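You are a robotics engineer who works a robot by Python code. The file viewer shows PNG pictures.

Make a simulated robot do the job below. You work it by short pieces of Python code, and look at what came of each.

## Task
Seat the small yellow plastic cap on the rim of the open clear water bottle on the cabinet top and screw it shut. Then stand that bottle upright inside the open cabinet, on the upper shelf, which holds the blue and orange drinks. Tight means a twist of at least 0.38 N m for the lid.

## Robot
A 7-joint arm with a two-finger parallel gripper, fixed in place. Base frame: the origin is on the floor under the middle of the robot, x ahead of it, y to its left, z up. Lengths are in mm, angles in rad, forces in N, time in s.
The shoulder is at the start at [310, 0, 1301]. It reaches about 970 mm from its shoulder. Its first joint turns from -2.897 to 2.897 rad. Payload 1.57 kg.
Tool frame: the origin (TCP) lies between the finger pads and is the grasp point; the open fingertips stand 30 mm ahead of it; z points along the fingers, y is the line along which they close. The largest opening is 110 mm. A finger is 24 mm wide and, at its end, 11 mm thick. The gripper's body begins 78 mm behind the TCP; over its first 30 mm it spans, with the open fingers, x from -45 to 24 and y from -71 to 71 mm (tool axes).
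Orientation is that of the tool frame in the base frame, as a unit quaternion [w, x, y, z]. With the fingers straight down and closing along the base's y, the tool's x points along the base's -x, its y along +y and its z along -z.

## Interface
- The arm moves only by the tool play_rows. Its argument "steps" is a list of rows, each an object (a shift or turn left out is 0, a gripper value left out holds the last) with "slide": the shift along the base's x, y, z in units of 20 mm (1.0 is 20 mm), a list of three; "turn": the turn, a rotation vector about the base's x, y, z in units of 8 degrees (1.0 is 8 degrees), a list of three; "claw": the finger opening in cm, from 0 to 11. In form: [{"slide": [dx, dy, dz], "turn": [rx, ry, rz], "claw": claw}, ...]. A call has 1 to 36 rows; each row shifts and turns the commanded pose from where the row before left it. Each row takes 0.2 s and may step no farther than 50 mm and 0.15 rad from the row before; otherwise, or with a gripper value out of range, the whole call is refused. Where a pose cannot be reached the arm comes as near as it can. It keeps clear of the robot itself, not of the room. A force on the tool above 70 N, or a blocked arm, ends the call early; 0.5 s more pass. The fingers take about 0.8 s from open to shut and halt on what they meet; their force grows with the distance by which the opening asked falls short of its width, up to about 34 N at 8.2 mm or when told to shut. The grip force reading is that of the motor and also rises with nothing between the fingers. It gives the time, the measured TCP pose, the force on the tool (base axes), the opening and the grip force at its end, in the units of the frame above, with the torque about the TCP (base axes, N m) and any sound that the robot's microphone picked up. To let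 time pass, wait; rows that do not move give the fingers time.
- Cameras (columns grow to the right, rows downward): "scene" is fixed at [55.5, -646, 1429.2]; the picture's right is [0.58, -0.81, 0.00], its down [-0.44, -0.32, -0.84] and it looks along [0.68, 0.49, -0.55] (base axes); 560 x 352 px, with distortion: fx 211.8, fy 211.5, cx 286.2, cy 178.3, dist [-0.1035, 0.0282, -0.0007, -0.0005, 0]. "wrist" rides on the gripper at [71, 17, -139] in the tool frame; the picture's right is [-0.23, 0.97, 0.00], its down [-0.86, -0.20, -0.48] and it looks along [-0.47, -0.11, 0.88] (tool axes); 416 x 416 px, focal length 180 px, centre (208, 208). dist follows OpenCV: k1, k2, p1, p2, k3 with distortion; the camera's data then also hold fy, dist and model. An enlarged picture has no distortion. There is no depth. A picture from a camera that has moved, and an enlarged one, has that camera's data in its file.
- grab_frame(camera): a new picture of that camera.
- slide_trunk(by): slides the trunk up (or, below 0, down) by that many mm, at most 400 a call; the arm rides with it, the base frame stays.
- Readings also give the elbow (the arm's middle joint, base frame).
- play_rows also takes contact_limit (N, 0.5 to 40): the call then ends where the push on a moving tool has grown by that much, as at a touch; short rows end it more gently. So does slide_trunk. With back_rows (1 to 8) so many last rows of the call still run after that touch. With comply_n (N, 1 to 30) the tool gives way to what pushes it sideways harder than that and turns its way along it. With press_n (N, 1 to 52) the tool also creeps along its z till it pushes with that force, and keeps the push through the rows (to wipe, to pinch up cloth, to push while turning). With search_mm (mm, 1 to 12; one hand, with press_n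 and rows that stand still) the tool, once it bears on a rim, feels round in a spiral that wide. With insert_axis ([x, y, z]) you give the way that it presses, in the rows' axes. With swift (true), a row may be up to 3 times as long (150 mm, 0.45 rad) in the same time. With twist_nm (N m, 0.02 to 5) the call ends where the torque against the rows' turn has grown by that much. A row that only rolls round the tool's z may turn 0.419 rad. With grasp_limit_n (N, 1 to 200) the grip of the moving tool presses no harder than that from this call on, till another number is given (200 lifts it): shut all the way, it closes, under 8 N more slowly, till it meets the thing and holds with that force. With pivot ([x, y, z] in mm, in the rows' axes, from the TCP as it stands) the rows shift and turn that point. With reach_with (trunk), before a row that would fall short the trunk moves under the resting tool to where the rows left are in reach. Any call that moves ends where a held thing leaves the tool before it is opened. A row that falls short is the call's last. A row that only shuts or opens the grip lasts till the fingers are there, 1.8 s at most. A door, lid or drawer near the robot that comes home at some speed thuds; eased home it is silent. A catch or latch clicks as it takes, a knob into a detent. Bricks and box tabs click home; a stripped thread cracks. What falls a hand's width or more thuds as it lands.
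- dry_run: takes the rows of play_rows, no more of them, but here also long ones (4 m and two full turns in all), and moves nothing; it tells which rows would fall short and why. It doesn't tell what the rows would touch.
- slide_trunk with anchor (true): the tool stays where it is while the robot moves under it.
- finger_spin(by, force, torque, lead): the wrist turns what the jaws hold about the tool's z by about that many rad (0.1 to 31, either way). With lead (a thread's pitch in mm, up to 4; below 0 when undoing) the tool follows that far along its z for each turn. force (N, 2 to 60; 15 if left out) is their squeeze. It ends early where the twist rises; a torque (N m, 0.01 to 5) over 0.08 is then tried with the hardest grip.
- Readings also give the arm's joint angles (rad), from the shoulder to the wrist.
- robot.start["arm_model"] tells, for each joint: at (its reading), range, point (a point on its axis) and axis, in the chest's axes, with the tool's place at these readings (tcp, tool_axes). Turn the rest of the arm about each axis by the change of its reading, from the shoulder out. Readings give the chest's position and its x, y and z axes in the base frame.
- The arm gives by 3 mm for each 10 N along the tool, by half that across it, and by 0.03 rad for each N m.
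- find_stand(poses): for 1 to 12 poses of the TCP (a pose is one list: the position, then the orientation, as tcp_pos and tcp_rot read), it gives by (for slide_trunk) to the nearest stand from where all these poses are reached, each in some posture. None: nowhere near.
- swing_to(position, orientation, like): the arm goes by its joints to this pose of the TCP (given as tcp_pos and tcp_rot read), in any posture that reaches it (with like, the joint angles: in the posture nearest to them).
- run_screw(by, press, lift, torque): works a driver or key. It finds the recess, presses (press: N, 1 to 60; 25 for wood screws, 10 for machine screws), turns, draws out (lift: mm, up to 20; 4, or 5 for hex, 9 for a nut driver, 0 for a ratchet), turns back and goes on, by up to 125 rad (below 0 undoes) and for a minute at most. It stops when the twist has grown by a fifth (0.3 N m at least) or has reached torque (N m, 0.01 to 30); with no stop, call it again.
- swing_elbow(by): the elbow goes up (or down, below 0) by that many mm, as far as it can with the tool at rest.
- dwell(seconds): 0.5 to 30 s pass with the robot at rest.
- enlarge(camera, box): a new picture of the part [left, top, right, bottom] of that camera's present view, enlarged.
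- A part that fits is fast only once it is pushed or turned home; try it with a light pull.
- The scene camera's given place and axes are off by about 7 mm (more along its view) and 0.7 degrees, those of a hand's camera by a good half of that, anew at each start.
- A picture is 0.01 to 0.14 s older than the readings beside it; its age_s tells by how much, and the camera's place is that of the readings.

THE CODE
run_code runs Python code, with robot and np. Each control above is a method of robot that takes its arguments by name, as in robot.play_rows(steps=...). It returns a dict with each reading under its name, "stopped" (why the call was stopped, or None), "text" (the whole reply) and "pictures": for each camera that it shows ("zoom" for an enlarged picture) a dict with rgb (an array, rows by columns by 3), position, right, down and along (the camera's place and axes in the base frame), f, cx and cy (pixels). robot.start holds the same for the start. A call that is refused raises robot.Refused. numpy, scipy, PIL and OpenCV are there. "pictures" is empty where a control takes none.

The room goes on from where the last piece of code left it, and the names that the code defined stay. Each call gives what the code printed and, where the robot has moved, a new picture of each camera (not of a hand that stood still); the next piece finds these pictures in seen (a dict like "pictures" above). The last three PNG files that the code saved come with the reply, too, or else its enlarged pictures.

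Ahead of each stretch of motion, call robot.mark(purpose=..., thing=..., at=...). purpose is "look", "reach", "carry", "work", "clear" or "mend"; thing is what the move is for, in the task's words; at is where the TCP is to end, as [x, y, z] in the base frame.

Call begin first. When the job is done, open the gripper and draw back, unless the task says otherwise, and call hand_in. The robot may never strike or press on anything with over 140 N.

Request:
begin()

```text
The code runs in /workdir/runs/start0.
clock: 0.0
tcp_pos: [401.6, -300.9, 1311.5]
tcp_rot: [-0.001, 0.0, 1.0, 0.0]
force: [0.2, 0.0, 0.2]
moment: [-0.03, -0.03, -0.02]
width: 109.9
grasp_force: 0.0
joint angles: [0.248, 1.829, 0.922, 2.171, 0.958, 1.915, 0.525]
elbow: [657.5, -118.6, 1421.4]
trunk travel left (down, up): [-476.0, 134.0]
chest position: [311.1, -0.1, 1300.1]
chest axes: [[1.0, 0.0002, -0.0005], [-0.0002, 1.0, 0.0003], [0.0005, -0.0003, 1.0]]
at 0 s; pictures: scene, wrist
```

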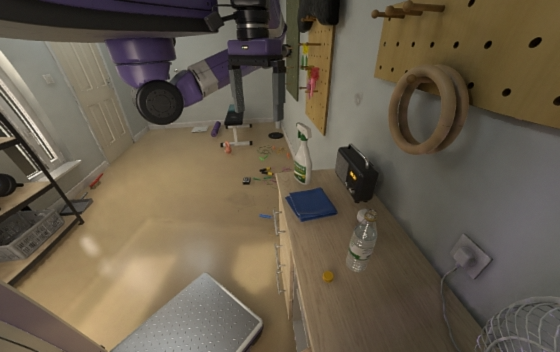

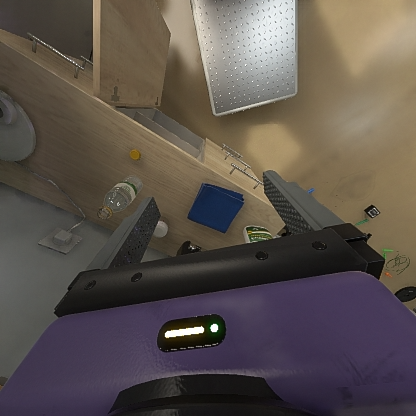

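```python
import numpy as np
from PIL import Image
s=robot.start
for k,v in s.items():
    if k!='pictures': print(k, v)
for c,p in s['pictures'].items():
    print(c,{k:(v if k!='rgb' else v.shape) for k,v in p.items()})
Image.fromarray(s['pictures']['scene']['rgb']).resize((1680,1056),Image.LANCZOS).save('s.png')
Image.fromarray(s['pictures']['wrist']['rgb']).resize((1248,1248),Image.LANCZOS).save('w.png')
```

```text
stopped None
text clock: 0.0
tcp_pos: [401.6, -300.9, 1311.5]
tcp_rot: [-0.001, 0.0, 1.0, 0.0]
force: [0.2, 0.0, 0.2]
moment: [-0.03, -0.03, -0.02]
width: 109.9
grasp_force: 0.0
joint angles: [0.248, 1.829, 0.922, 2.171, 0.958, 1.915, 0.525]
elbow: [657.5, -118.6, 1421.4]
trunk travel left (down, up): [-476.0, 134.0]
chest position: [311.1, -0.1, 1300.1]
chest axes: [[1.0, 0.0002, -0.0005], [-0.0002, 1.0, 0.0003], [0.0005, -0.0003, 1.0]]
clock 0.0
tcp_pos [401.6, -300.9, 1311.5]
tcp_rot [-0.001, 0.0, 1.0, 0.0]
force [0.2, 0.0, 0.2]
moment [-0.03, -0.03, -0.02]
width 109.9
grasp_force 0.0
joint angles [0.248, 1.829, 0.922, 2.171, 0.958, 1.915, 0.525]
elbow [657.5, -118.6, 1421.4]
trunk travel left (down, up) [-476.0, 134.0]
chest position [311.1, -0.1, 1300.1]
chest axes [[1.0, 0.0002, -0.0005], [-0.0002, 1.0, 0.0003], [0.0005, -0.0003, 1.0]]
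arm_model {'at': [0.24731, 1.82911, 0.92223, 2.17189, 0.95888, 1.91463, 0.52517], 'range': [[-2.86234, 2.86234], [-1.46608, 2.16421], [-2.56563, 2.56563], [0.03491, 2.56563], [-2.86234, 2.86234], [-2.00713, 2.00713], [-3.00197, 3.00197]], 'point': [[-0.7, 0.5, 100.9], [-0.7, 0.4, 0.9], [106.6, -26.7, 30.2], [343.9, -117.8, 120.8], [277.6, -192.1, 177.9], [90.1, -300.8, 255.4], [90.2, -300.8, 185.4]], 'axis': [[0.0005, -0.0003, -1.0], [-0.2449, -0.9696, 0.0002], [0.9373, -0.2367, 0.256], [0.0499, -0.6357, -0.7703], [-0.8147, -0.472, 0.3369], [0.5016, -0.8651, 0.0007], [0.0005, -0.0005, -1.0]], 'slides': [False, False, False, False, False, False, False], 'tcp': [90.3, -300.9, 12.4], 'tool_axes': [[-1.0, -0.0003, -0.0005], [-0.0003, 1.0, -0.0005], [0.0005, -0.0005, -1.0]]}
scene {'position': array([  55.5, -646. , 1429.2]), 'right': array([ 0.5848, -0.8112,  0.    ]), 'down': array([-0.4437, -0.3198, -0.8372]), 'along': array([ 0.6791,  0.4896, -0.5469]), 'f': 211.8, 'cx': 286.2, 'cy': 178.3, 'fy': 211.5, 'dist': array([-0.1035,  0.0282, -0.0007, -0.0005,  0.    ]), 'model': 'radial', 'age_s': 0.056, 'rgb': (352, 560, 3)}
wrist {'position': array([ 331.3, -285.6, 1449.6]), 'right': array([ 2.261e-01,  9.742e-01, -9.000e-04]), 'down': array([ 0.8557, -0.1981,  0.478 ]), 'along': array([ 0.4655, -0.1088, -0.8783]), 'f': 180.1, 'cx': 208.0, 'cy': 208.0, 'age_s': 0.044, 'rgb': (416, 416, 3)}
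at 0 s; pictures: s.png, w.png
```

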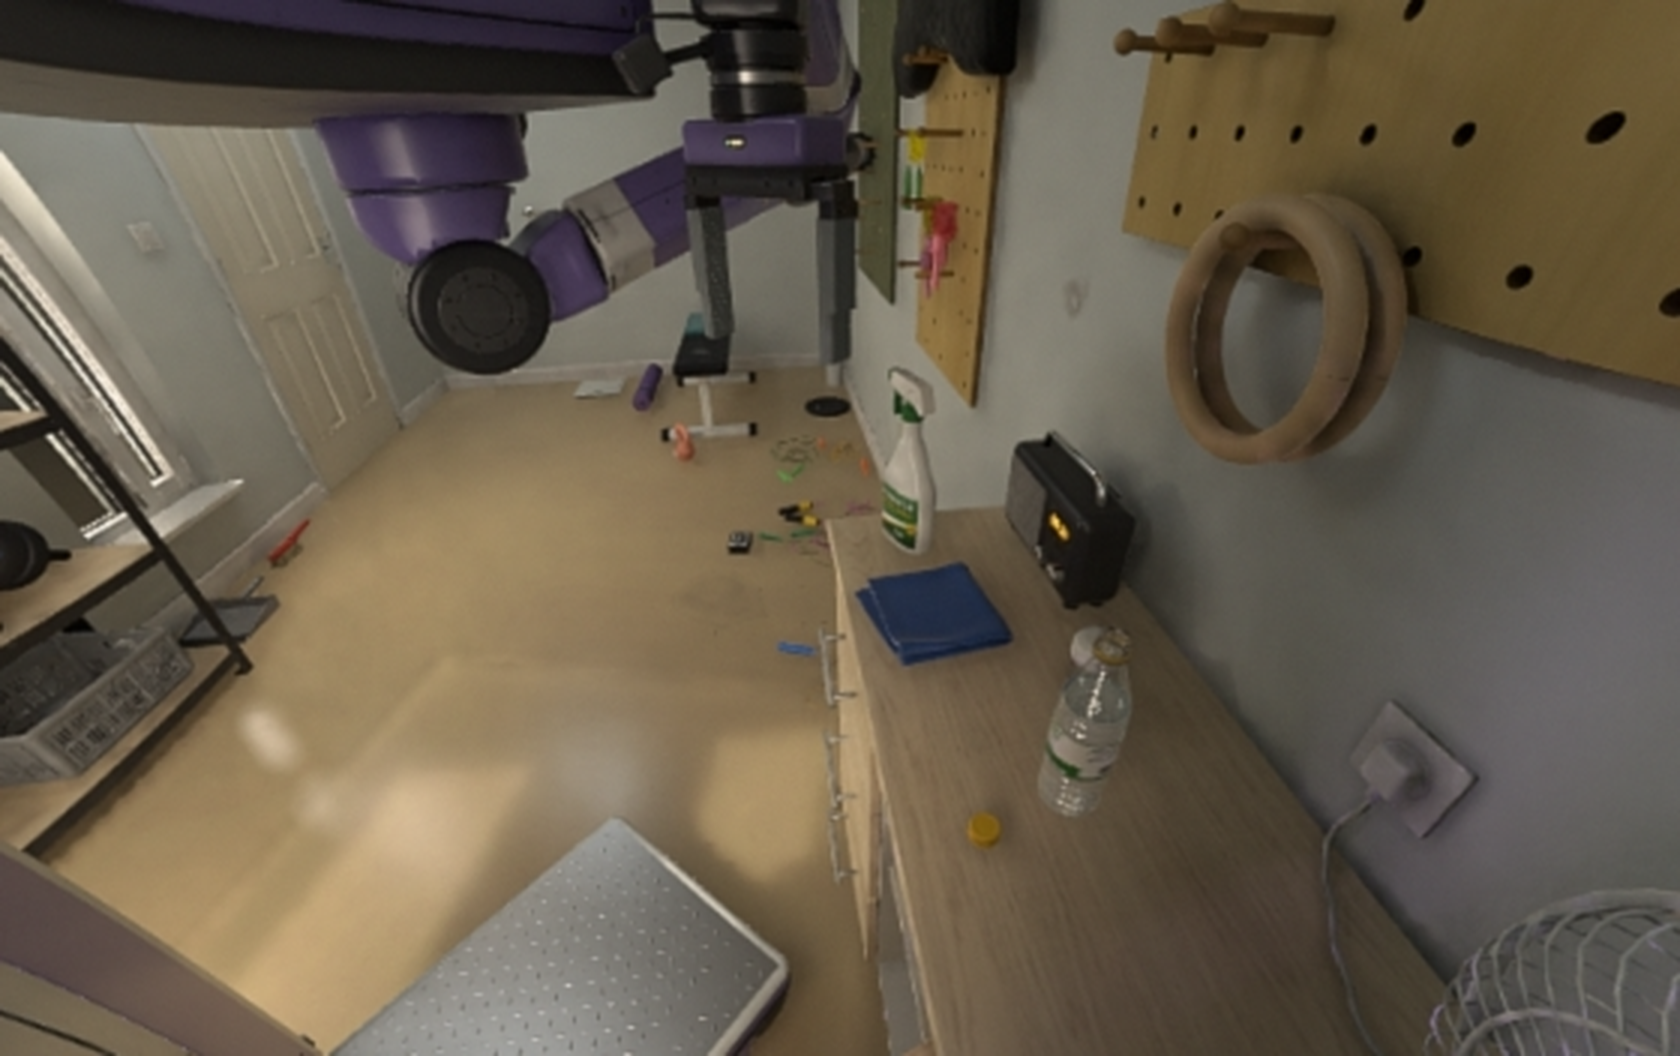

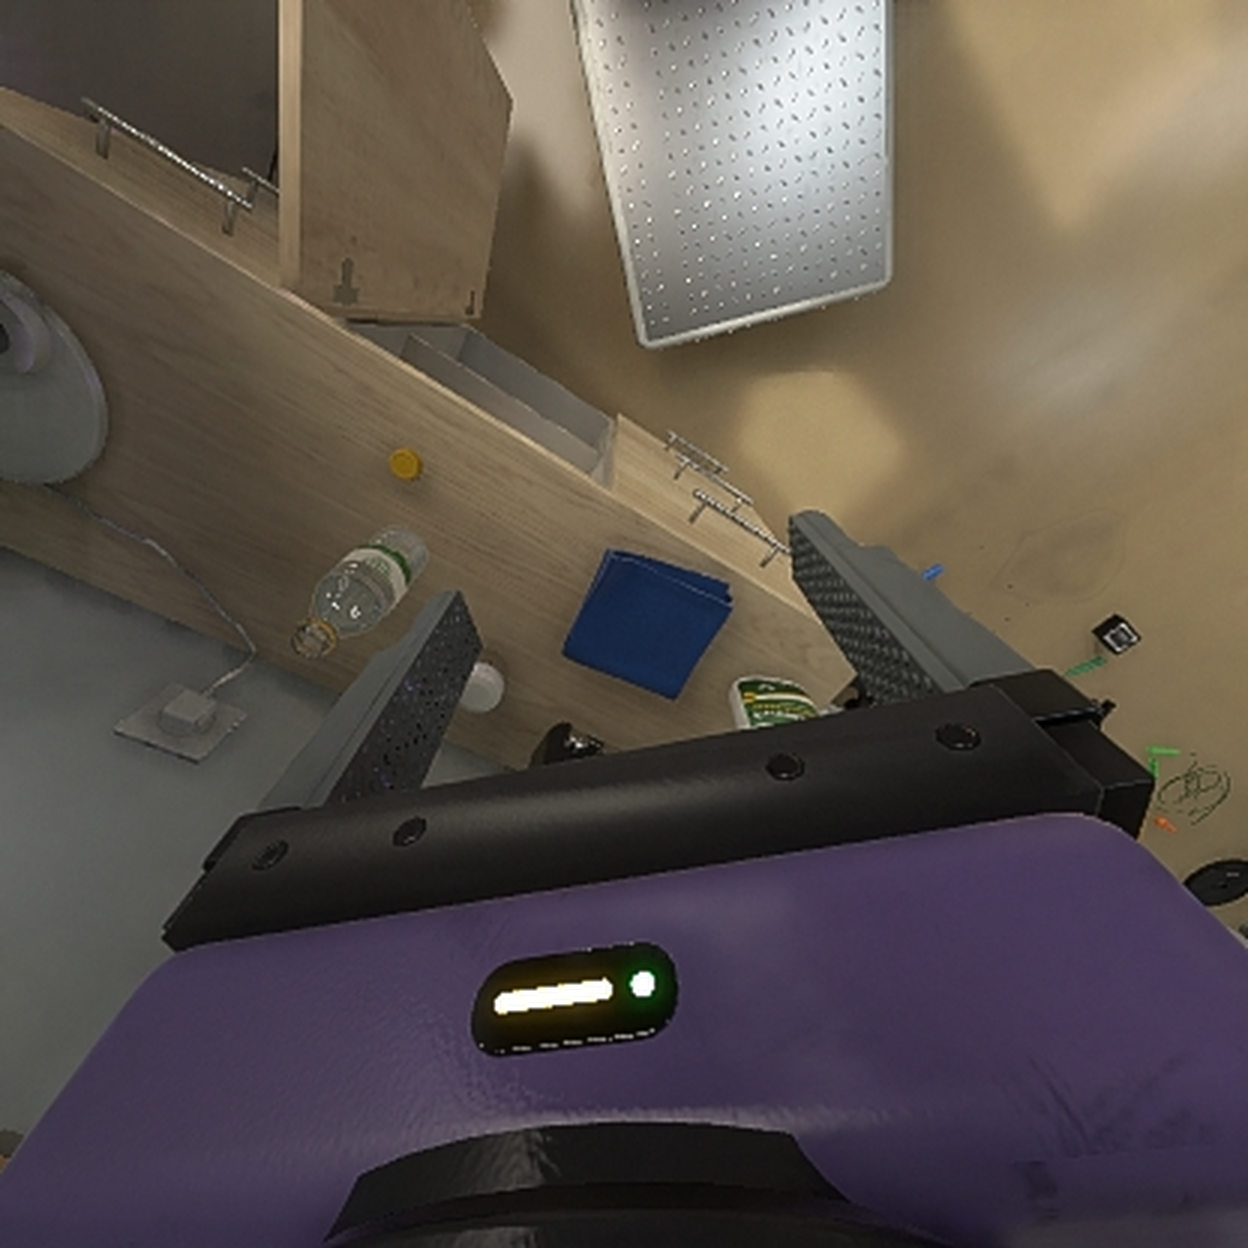

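```python
import cv2
from scipy.spatial.transform import Rotation as Rot
def ray(p,u,v):
    if 'dist' in p and p['dist'] is not None and np.any(p['dist']):
        K=np.array([[p['f'],0,p['cx']],[0,p.get('fy',p['f']),p['cy']],[0,0,1.]])
        x,y=cv2.undistortPointsIter(np.array([[[u,v]]],float),K,np.array(p['dist'],float),None,None,(3,100,1e-9))[0,0]
    else:
        x=(u-p['cx'])/p['f'];y=(v-p['cy'])/p.get('fy',p['f'])
    d=np.array(p['along'])+x*np.array(p['right'])+y*np.array(p['down'])
    return np.array(p['position'],float),d/np.linalg.norm(d)
def proj(p,P):
    d=np.array(P,float)-p['position']
    z=d@p['along'];x=d@p['right']/z;y=d@p['down']/z
    if 'dist' in p and p['dist'] is not None and np.any(p['dist']):
        k1,k2,p1,p2,k3=p['dist'];r=x*x+y*y;m=1+k1*r+k2*r*r+k3*r**3
        x,y=x*m+2*p1*x*y+p2*(r+2*x*x),y*m+p1*(r+2*y*y)+2*p2*x*y
    return np.array([p['cx']+p['f']*x,p['cy']+p.get('fy',p['f'])*y]).T
def tri(rays):
    A=np.zeros((3,3));b=np.zeros(3)
    for o,d in rays:
        M=np.eye(3)-np.outer(d,d);A+=M;b+=M@o
    P=np.linalg.solve(A,b)
    return P,[float(np.linalg.norm(np.cross(P-o,d))) for o,d in rays]
def onz(r,z):
    o,d=r;return o+d*(z-o[2])/d[2]
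def zoom(cam,box,name=None,size=None):
    r=robot.enlarge(camera=cam,box=box);p=r['pictures']['zoom']
    if name:
        im=Image.fromarray(p['rgb'])
        im.save(name)
    return p
np.set_printoptions(precision=2,suppress=True)
S0=s['pictures']['scene'];W0=s['pictures']['wrist']
zs=zoom('scene',[305,195,400,290],'a.png')
zw=zoom('wrist',[85,140,175,230],'b.png')
zw2=zoom('wrist',[80,60,230,210],'c.png')
for p in (zs,zw,zw2): print({k:(v if k!='rgb' else v.shape) for k,v in p.items()})
```

```text
{'position': array([  55.5, -646. , 1429.2]), 'right': array([ 0.58, -0.81,  0.  ]), 'down': array([-0.44, -0.32, -0.84]), 'along': array([ 0.68,  0.49, -0.55]), 'f': 728.2, 'cx': 40.2, 'cy': -57.9, 'age_s': 0.056, 'rgb': (350, 560, 3)}
{'position': array([ 331.3, -285.6, 1449.6]), 'right': array([ 0.23,  0.97, -0.  ]), 'down': array([ 0.86, -0.2 ,  0.48]), 'along': array([ 0.47, -0.11, -0.88]), 'f': 832.6, 'cx': 568.5, 'cy': 314.3, 'age_s': 0.044, 'rgb': (416, 416, 3)}
{'position': array([ 331.3, -285.6, 1449.6]), 'right': array([ 0.23,  0.97, -0.  ]), 'down': array([ 0.86, -0.2 ,  0.48]), 'along': array([ 0.47, -0.11, -0.88]), 'f': 499.5, 'cx': 355.0, 'cy': 410.5, 'age_s': 0.044, 'rgb': (416, 416, 3)}
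at 0 s; pictures: a.png, b.png, c.png
```

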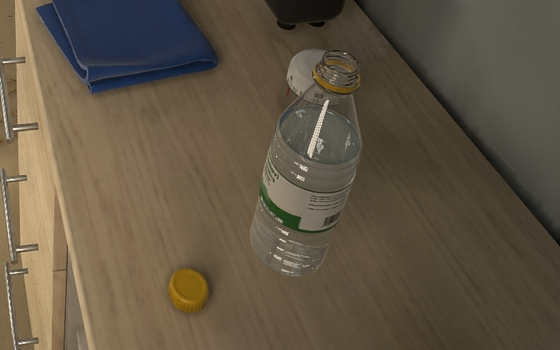

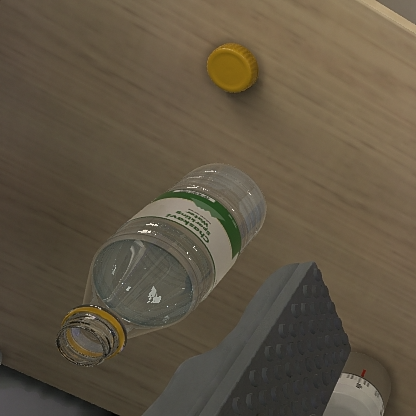

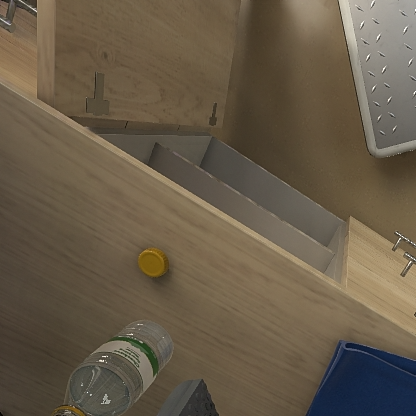

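```python
def zc(cam,u,v,w,name=None,up=2):
    if cam=='scene':
        box=[u-w*0.8,v-w/2,u+w*0.8,v+w/2]
    else: box=[u-w/2,v-w/2,u+w/2,v+w/2]
    p=zoom(cam,[int(round(b)) for b in box])
    if name: 
        im=Image.fromarray(p['rgb']);im.resize((im.width*up,im.height*up),Image.LANCZOS).save(name)
    return p
sc_cap=zc('scene',328,276,30); sc_rim=zc('scene',371,215,30)
w_cap=zc('wrist',135,155,34); w_rim=zc('wrist',104,212,34)
def montage(ps,name,up=2):
    ims=[Image.fromarray(p['rgb']) for p in ps]
    ims=[i.resize((i.width*up,i.height*up),Image.LANCZOS) for i in ims]
    W=sum(i.width for i in ims);H=max(i.height for i in ims)
    m=Image.new('RGB',(W,H));x=0
    for i in ims: m.paste(i,(x,0));x+=i.width
    m.save(name)
montage([sc_cap],'a.png');montage([sc_rim],'b.png');montage([w_cap,w_rim],'c.png')
for p in (sc_cap,sc_rim,w_cap,w_rim): print(p['f'],p['cx'],p['cy'],p['rgb'].shape)
```

```text
2231.6 -176.5 -888.3 (350, 560, 3)
2317.8 -672.1 -238.7 (350, 560, 3)
2203.8 1101.2 856.5 (416, 416, 3)
2203.8 1480.5 159.1 (416, 416, 3)
at 0 s; pictures: a.png, b.png, c.png
```

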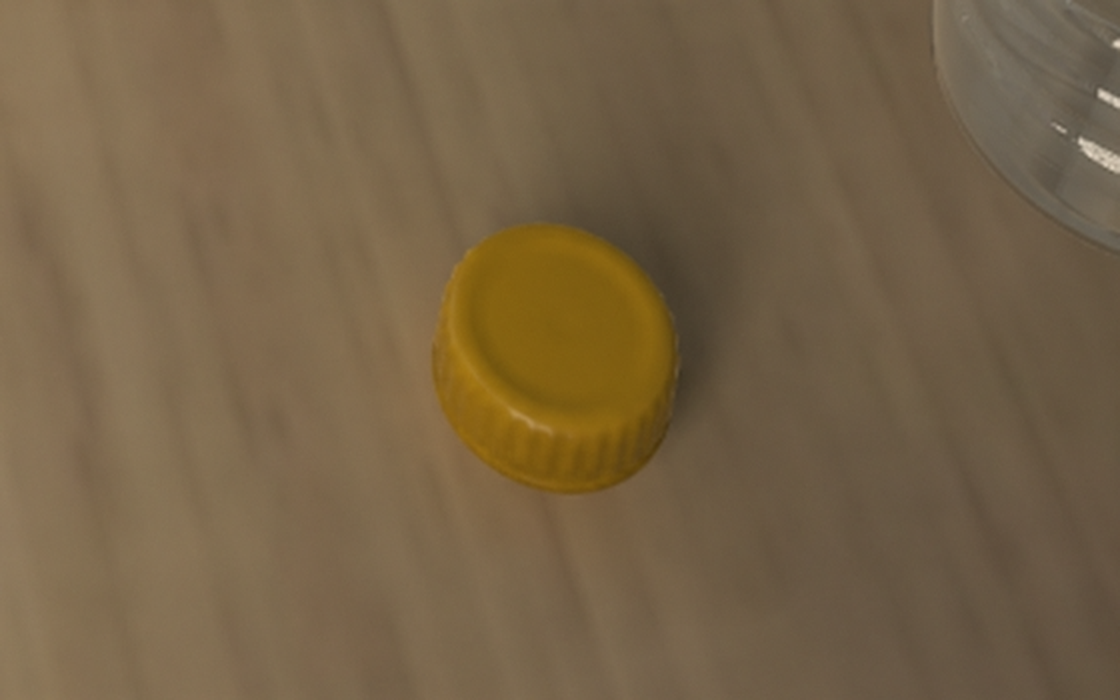

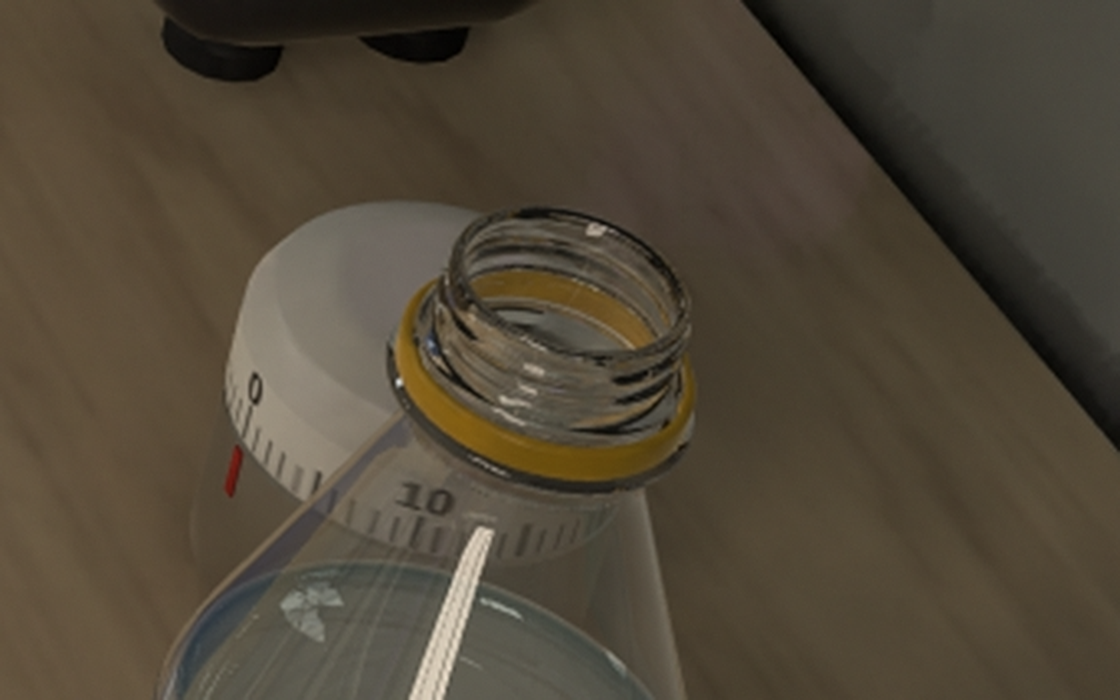

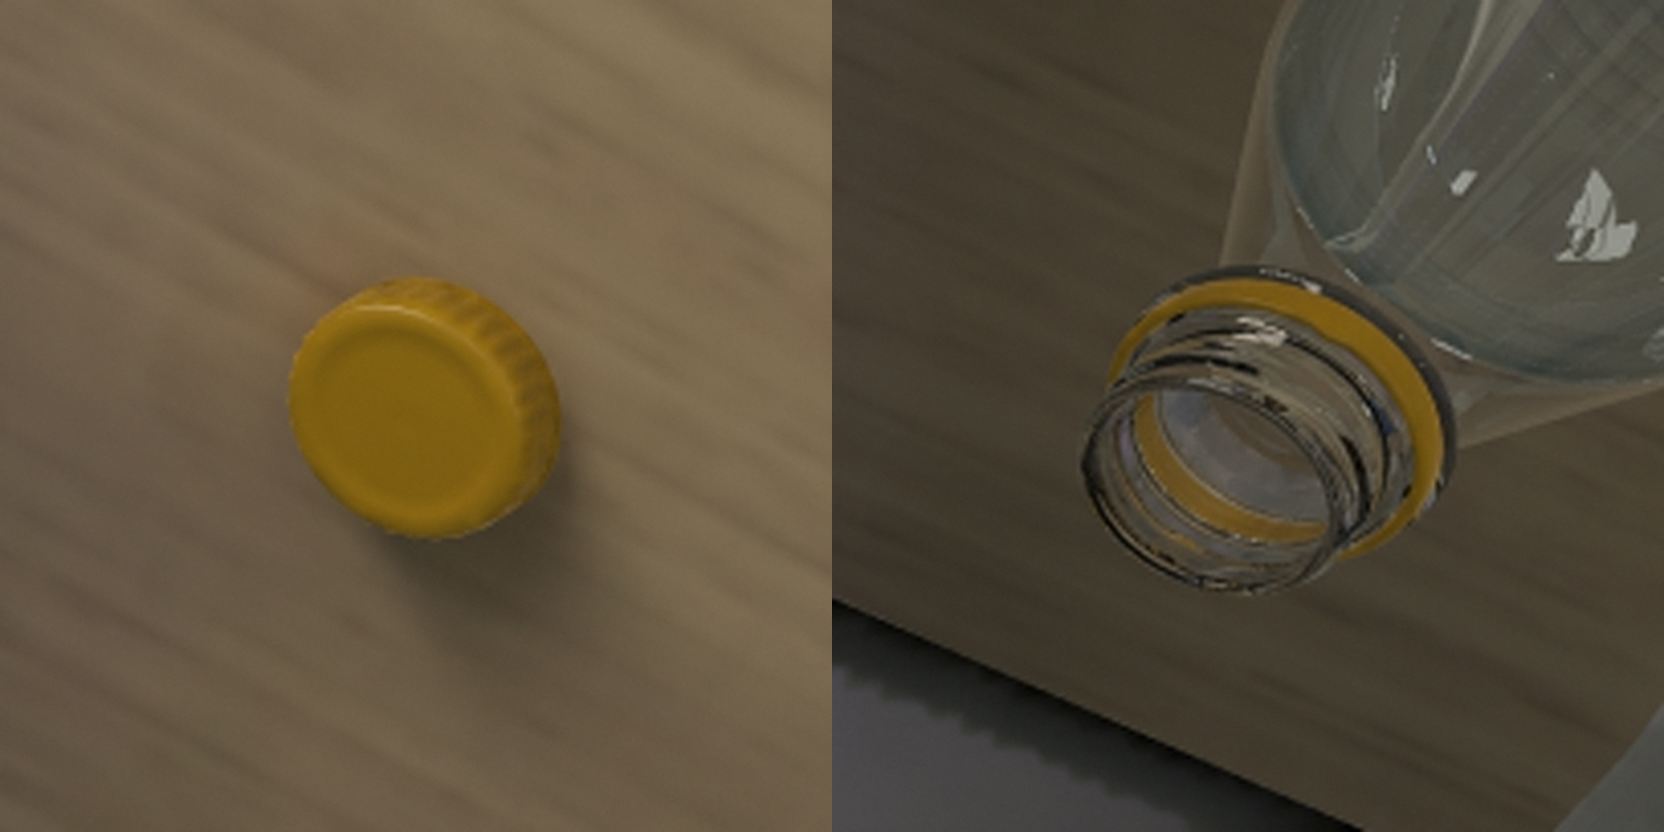

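```python
cap,e=tri([ray(sc_cap,562/2,325/2),ray(w_cap,405/2,422/2)]);print(cap,e)
rim,e=tri([ray(sc_rim,568/2,286/2),ray(w_rim,(1215-832)/2,485/2)]);print(rim,e)
for p,P,w in((sc_cap,cap,245/2),(w_cap,cap,260/2),(sc_rim,rim,246/2)):
    print((P-p['position'])@p['along']*w/p['f'])
zt=cap[2]-14
# cabinet edges from the wrist picture
for n,(u,v) in dict(front1=(0,120),front2=(285,292),front3=(610,492),front4=(800,615),back1=(0,545),back2=(330,690),doortop_h=(290,288),doortop_e=(290,0),cloth1=(610,550),cloth2=(565,655),cloth3=(678,698),timer=(483,688)).items():
    print(n,onz(ray(W0,u/3,v/3),zt))
for n,(u,v) in dict(fr1=(828,520),fr2=(940,1050),bk1=(1130,590),bk2=(1450,990),bot=(1070,785)).items():
    print(n,onz(ray(S0,u/3,v/3),zt))
zw3=zoom('wrist',[80,0,250,170]); zw4=zoom('wrist',[110,90,220,200])
montage([zw3,zw4],'a.png')
zs2=zoom('scene',[240,250,400,350]);montage([zs2],'b.png')
```

```text
[ 403.02 -542.2   871.02] [2.595221636859508, 2.5952216368592183]
[ 495.11 -591.2  1070.53] [3.0263621089103134, 3.026362108910305]
32.50178468065527
33.59242494873623
27.67635399739685
front1 [  65.35 -755.46  857.02]
front2 [ 229.03 -588.26  857.02]
front3 [ 480.53 -336.6   857.02]
front4 [ 682.15 -144.    857.02]
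back1 [  380.89 -1039.47   857.02]
back2 [ 654.56 -765.14  857.02]
doortop_h [ 227.2  -582.06  857.02]
doortop_e [  56.71 -485.46  857.02]
cloth1 [ 546.32 -352.73  857.02]
cloth2 [ 672.53 -443.39  857.02]
cloth3 [ 772.53 -313.71  857.02]
timer [ 697.66 -564.42  857.02]
fr1 [773.23 -64.11 857.02]
fr2 [ 223.54 -600.87  857.02]
bk1 [ 879.55 -546.89  857.02]
bk2 [ 493.97 -929.67  857.02]
bot [ 506.87 -592.99  857.02]
at 0 s; pictures: a.png, b.png
```

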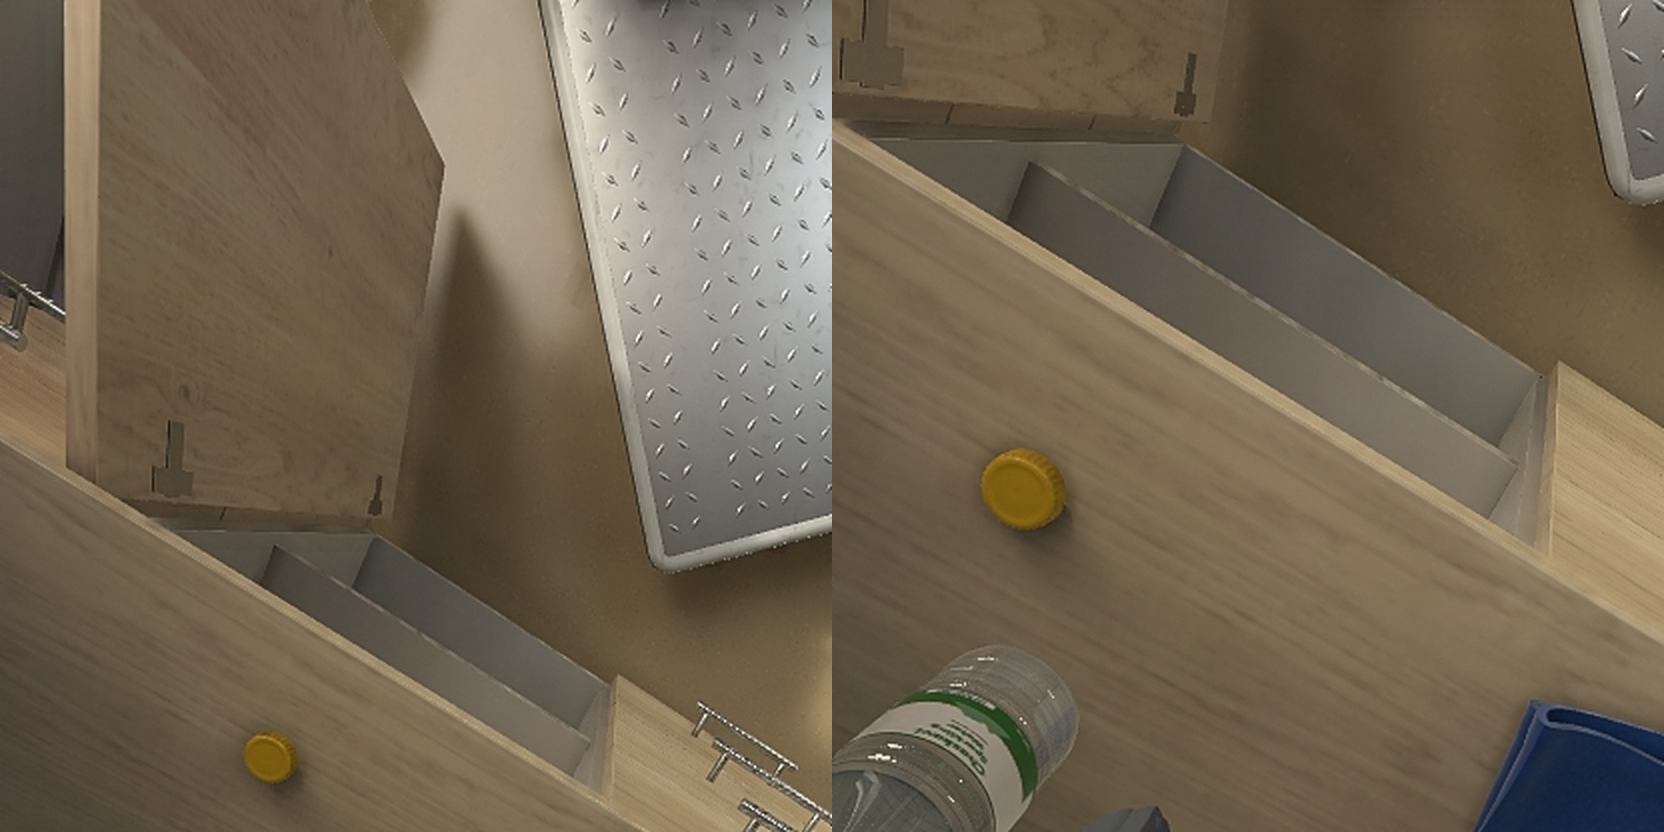

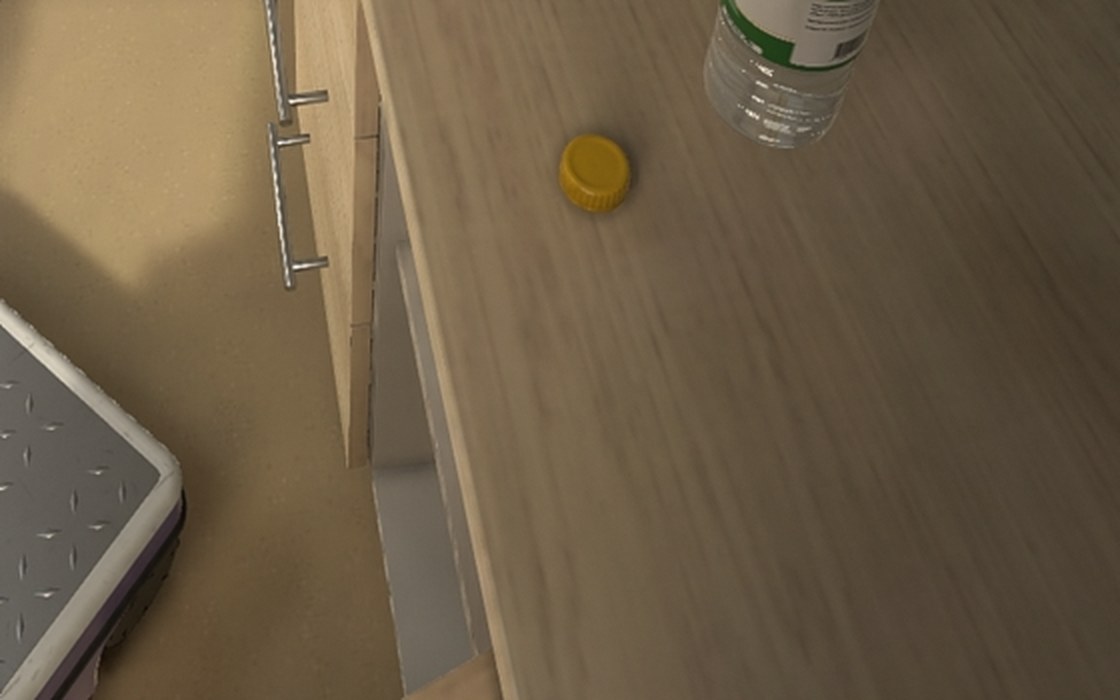

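```python
zg=zoom('scene',[150,0,360,130]);montage([zg],'a.png',3)
print(zg['f'],zg['cx'],zg['cy'])
from PIL import ImageDraw
def R_of(q): return Rot.from_quat([q[1],q[2],q[3],q[0]])
def q_of(R):
    x,y,z,w=R.as_quat();return [float(w),float(x),float(y),float(z)]
def overlay(p,pts,name,up=2,lines=()):
    im=Image.fromarray(p['rgb']);im=im.resize((im.width*up,im.height*up),Image.LANCZOS);d=ImageDraw.Draw(im)
    for P in pts:
        u,v=(proj(p,P))*up;d.ellipse([u-2,v-2,u+2,v+2],outline='red')
    for L in lines:
        uv=proj(p,np.array(L))*up;d.line([tuple(x) for x in uv],fill='cyan',width=1)
    if name: im.save(name)
    return im
T=np.array(s['tcp_pos']);R=R_of(s['tcp_rot'])
def box(x0,x1,y0,y1,z): return [T+R.apply(v) for v in ([x0,y0,z],[x1,y0,z],[x1,y1,z],[x0,y1,z],[x0,y0,z])]
overlay(zg,[T+R.apply([71,17,-139]),T,s['elbow']],'a.png',3,[box(-45,24,-71,71,-78),box(-45,24,-71,71,-108),box(-12,12,55,66,30),box(-12,12,-55,-66,30)])
def Rdown(ang):  # tool x at this heading (deg), fingers down
    a=np.radians(ang);x=np.array([np.cos(a),np.sin(a),0]);z=np.array([0,0,-1.]);return Rot.from_matrix(np.c_[x,np.cross(z,x),z])
def Rside(ang,pitch,camup=True):
    a=np.radians(ang);p=np.radians(pitch);h=np.array([np.cos(a),np.sin(a),0]);u=np.array([0,0,1.])
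    z=h*np.cos(p)-u*np.sin(p);x=h*np.sin(p)+u*np.cos(p)
    if not camup:x=-x
    return Rot.from_matrix(np.c_[x,np.cross(z,x),z])
print(robot.find_stand(poses=[[403,-542,889]+q_of(Rdown(152)),[495,-591,1120]+q_of(Rdown(0))])['text'])
print(robot.find_stand(poses=[[495,-591,980]+q_of(Rside(-45,10)),[413,-520,600]+q_of(Rside(-45,10))])['text'])
```

```text
506.0 362.5 466.1
by: 0.0
by: -200.0
at 0 s; pictures: scene, wrist, a.png
```

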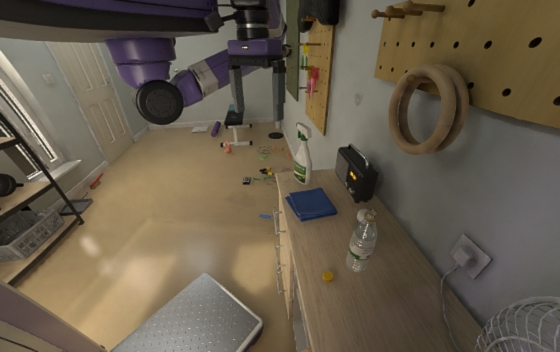

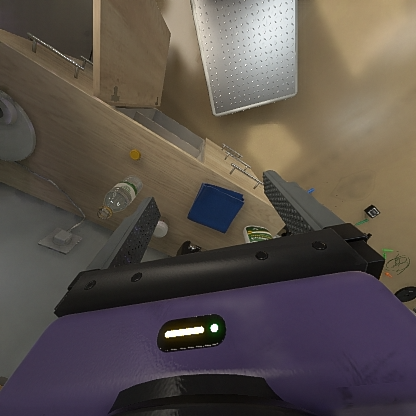

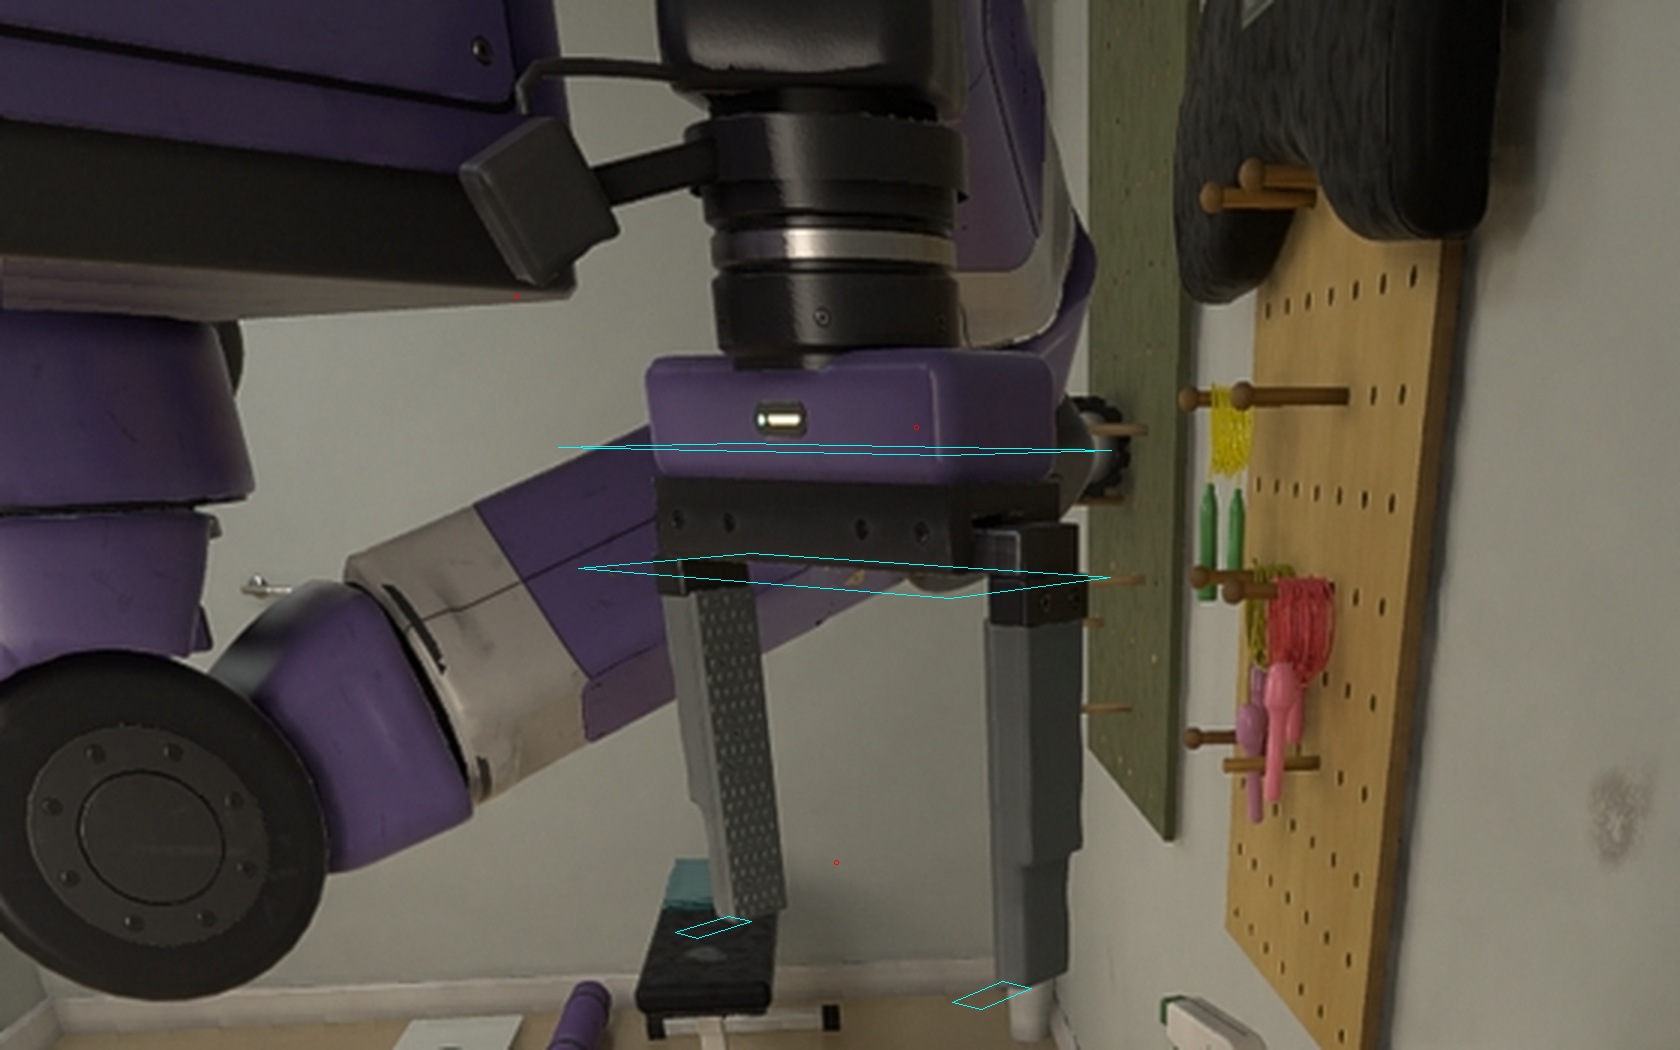

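```python
from scipy.interpolate import CubicSpline
from scipy.spatial.transform import RotationSpline
st=dict(s)
log=[]
def upd(r,show=True):
    global st
    if 'tcp_pos' in r: st=r;log.append({k:v for k,v in r.items() if k!='pictures'})
    if show: print(r['text'])
    return r
def cur(): return np.array(st['tcp_pos'],float),R_of(st['tcp_rot'])
def rows_from(Ps,Rs,claws=None):
    rows=[]
    for i in range(1,len(Ps)):
        row={'slide':[float(x) for x in (Ps[i]-Ps[i-1])/20],'turn':[float(x) for x in np.degrees((Rs[i]*Rs[i-1].inv()).as_rotvec())/8]}
        if claws is not None: row['claw']=float(claws if np.isscalar(claws) else claws[i])
        rows.append(row)
    return rows
def path(wps,step=35,rstep=0.12,start=None):
    P0,R0=start if start else cur()
    P=[P0]+[np.array(w[0],float) for w in wps];Rr=[R0]+[w[1] for w in wps]
    t=[0]
    for i in range(1,len(P)):
        t.append(t[-1]+max(np.linalg.norm(P[i]-P[i-1])/step,(Rr[i]*Rr[i-1].inv()).magnitude()/rstep,1e-3))
    cs=CubicSpline(t,np.array(P),bc_type='natural');rs=RotationSpline(t,Rot.concatenate(Rr))
    if len(P)==2:
        from scipy.spatial.transform import Slerp
        rs=Slerp(t,Rot.concatenate(Rr))
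    n=max(1,int(np.ceil(t[-1])))
    while True:
        w=np.ones(n)
        if n>=4: w[0]=w[-1]=0.5
        tt=np.r_[0,np.cumsum(w)]/w.sum()*t[-1];tt=np.clip(tt,0,t[-1])
        Ps=cs(tt);Rs=[rs(x) for x in tt]
        ok=all(np.linalg.norm(Ps[i+1]-Ps[i])<=min(49,step*1.15) and (Rs[i+1]*Rs[i].inv()).magnitude()<=min(0.148,rstep*1.2) for i in range(n))
        if ok: return Ps,Rs
        n+=1
def go(wps,claw=None,step=35,rstep=0.12,**kw):
    Ps,Rs=path(wps,step,rstep)
    return upd(robot.play_rows(steps=rows_from(Ps,Rs,claw),**kw))
def dry(wps,step=35,rstep=0.12):
    Ps,Rs=path(wps,step,rstep);print(len(Ps)-1,'rows');r=robot.dry_run(steps=rows_from(Ps,Rs));print(r['text']);return r
AM=s['arm_model']
def fk(q,chest):
    pts=[np.array(p,float) for p in AM['point']];ax=[np.array(a,float)/np.linalg.norm(a) for a in AM['axis']]
    Rc=np.eye(3);tc=np.zeros(3);out=[];axs=[]
    for i in range(7):
        out.append(Rc@pts[i]+tc+chest);axs.append(Rc@ax[i])
        Ri=Rot.from_rotvec(ax[i]*(q[i]-AM['at'][i])).as_matrix()
        tc=Rc@(pts[i]-Ri@pts[i])+tc;Rc=Rc@Ri
    return Rc@np.array(AM['tcp'])+tc+chest,Rot.from_matrix(Rc@np.array(AM['tool_axes']).T),out,axs
LIM=np.array(AM['range'])
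def ik(P,R,q0,chest,elbow_z=None):
    q=np.array(q0,float)
    for it in range(100):
        p,r,o,a=fk(q,chest)
        e=np.r_[(P-p)/300,(R*r.inv()).as_rotvec()]
        J=np.array([np.r_[np.cross(a[i],p-o[i])/300,a[i]] for i in range(7)]).T
        if elbow_z is not None:
            e=np.r_[e,(elbow_z-o[3][2])/300];J=np.vstack([J,[np.cross(a[i],o[3]-o[i])[2]/300 if i<3 else 0 for i in range(7)]])
        if np.linalg.norm(e)<1e-4:break
        dq=J.T@np.linalg.solve(J@J.T+1e-4*np.eye(len(e)),e)
        q=np.clip(q+dq*min(1,0.2/np.abs(dq).max()),LIM[:,0],LIM[:,1])
    return q,np.linalg.norm(e),o
def sim(Ps,Rs,q=None,chest=None,every=2):
    q=np.array(st['joint angles']) if q is None else q;chest=np.array(st['chest position']) if chest is None else chest
    for i,(P,R) in enumerate(zip(Ps,Rs)):
        q,e,o=ik(P,R,q,chest)
        if i%every==0 or i==len(Ps)-1: print(i,P.round(),q,round(e,3),'elbow',o[3].round(),'wrist',o[5].round())
    return q
wps=[([385,-480,1100],Rdown(155)),([400,-540,950],Rdown(152)),([403,-542,889],Rdown(152))]
r=dry(wps);print(r.keys())
q=sim(*path(wps))
```

```text
15 rows
every row is in reach
dict_keys(['stopped', 'text', 'every row is in reach', 'pictures'])
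0 [ 402. -301. 1312.] [0.25 1.83 0.92 2.17 0.96 1.91 0.53] 0.0 elbow [ 656. -118. 1420.] wrist [ 402. -301. 1555.]
2 [ 395. -338. 1273.] [0.33 1.76 1.03 2.15 1.09 1.89 0.62] 0.0 elbow [ 651. -150. 1392.] wrist [ 396. -338. 1516.]
4 [ 388. -387. 1221.] [0.42 1.67 1.16 2.1  1.27 1.86 0.78] 0.0 elbow [ 641. -186. 1355.] wrist [ 389. -387. 1464.]
6 [ 384. -433. 1166.] [0.5  1.59 1.28 2.01 1.43 1.82 0.96] 0.0 elbow [ 628. -213. 1319.] wrist [ 384. -433. 1409.]
8 [ 385. -475. 1108.] [0.56 1.51 1.39 1.89 1.57 1.76 1.12] 0.0 elbow [ 615. -233. 1286.] wrist [ 384. -475. 1351.]
10 [ 390. -511. 1045.] [0.6  1.44 1.48 1.76 1.68 1.68 1.26] 0.0 elbow [ 601. -246. 1254.] wrist [ 390. -511. 1288.]
12 [ 398. -535.  978.] [0.64 1.36 1.56 1.64 1.78 1.59 1.36] 0.0 elbow [ 588. -252. 1221.] wrist [ 398. -535. 1221.]
14 [ 402. -542.  907.] [0.65 1.27 1.64 1.54 1.87 1.5  1.41] 0.0 elbow [ 576. -251. 1186.] wrist [ 402. -542. 1150.]
15 [ 403. -542.  889.] [0.66 1.25 1.66 1.52 1.89 1.47 1.43] 0.0 elbow [ 573. -250. 1177.] wrist [ 403. -542. 1132.]
at 0 s; pictures: scene, wrist
```

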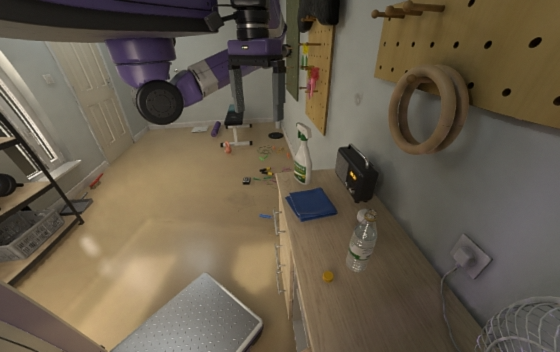

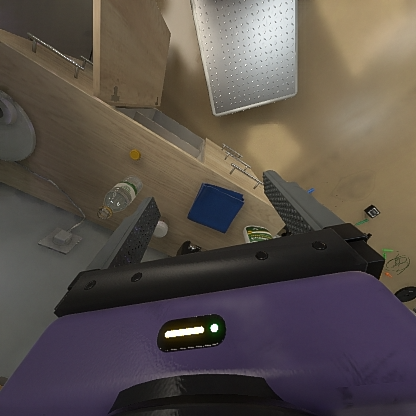

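```python
import time
def mosaic(n=4):
    w=416//n;big=np.zeros((416*n,416*n,3),np.uint8)
    for i in range(n):
        for j in range(n):
            p=zoom('wrist',[j*w,i*w,(j+1)*w,(i+1)*w]);big[i*416:(i+1)*416,j*416:(j+1)*416]=p['rgb']
            if i==0 and j==0: m=dict(p)
    m['rgb']=big;m['T'],m['R']=cur();m['width']=st['width']
    return m
t0=time.time();M0=mosaic();print(time.time()-t0,M0['f'],M0['cx'],M0['cy'])
SZ0=zoom('scene',[270,170,430,300])
robot.mark(purpose='reach',thing='small yellow plastic cap',at=[403,-542,889])
r=go([([380,-490,1090],Rdown(152))],claw=5.5)
M1=mosaic();Image.fromarray(M1['rgb']).save('a.png')
```

```text
3.046186685562134 720.5 832.0 832.0
clock: 3.0
tcp_pos: [377.7, -489.9, 1091.1]
tcp_rot: [-0.001, 0.242, 0.97, 0.0]
force: [0.0, 0.3, 0.5]
moment: [0.0, -0.01, 0.0]
width: 54.7
grasp_force: 0.1
joint angles: [0.576, 1.613, 1.511, 1.852, 1.513, 1.616, 1.197]
elbow: [606.1, -237.7, 1315.6]
joints allow a turn about the tool's z of: [1.745, -4.189]
trunk travel left (down, up): [-476.0, 134.0]
chest position: [309.8, -1.1, 1299.6]
chest axes: [[1.0, 0.0, -0.0005], [0.0, 1.0, 0.0007], [0.0005, -0.0007, 1.0]]
at 3 s; pictures: scene, wrist, a.png
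```

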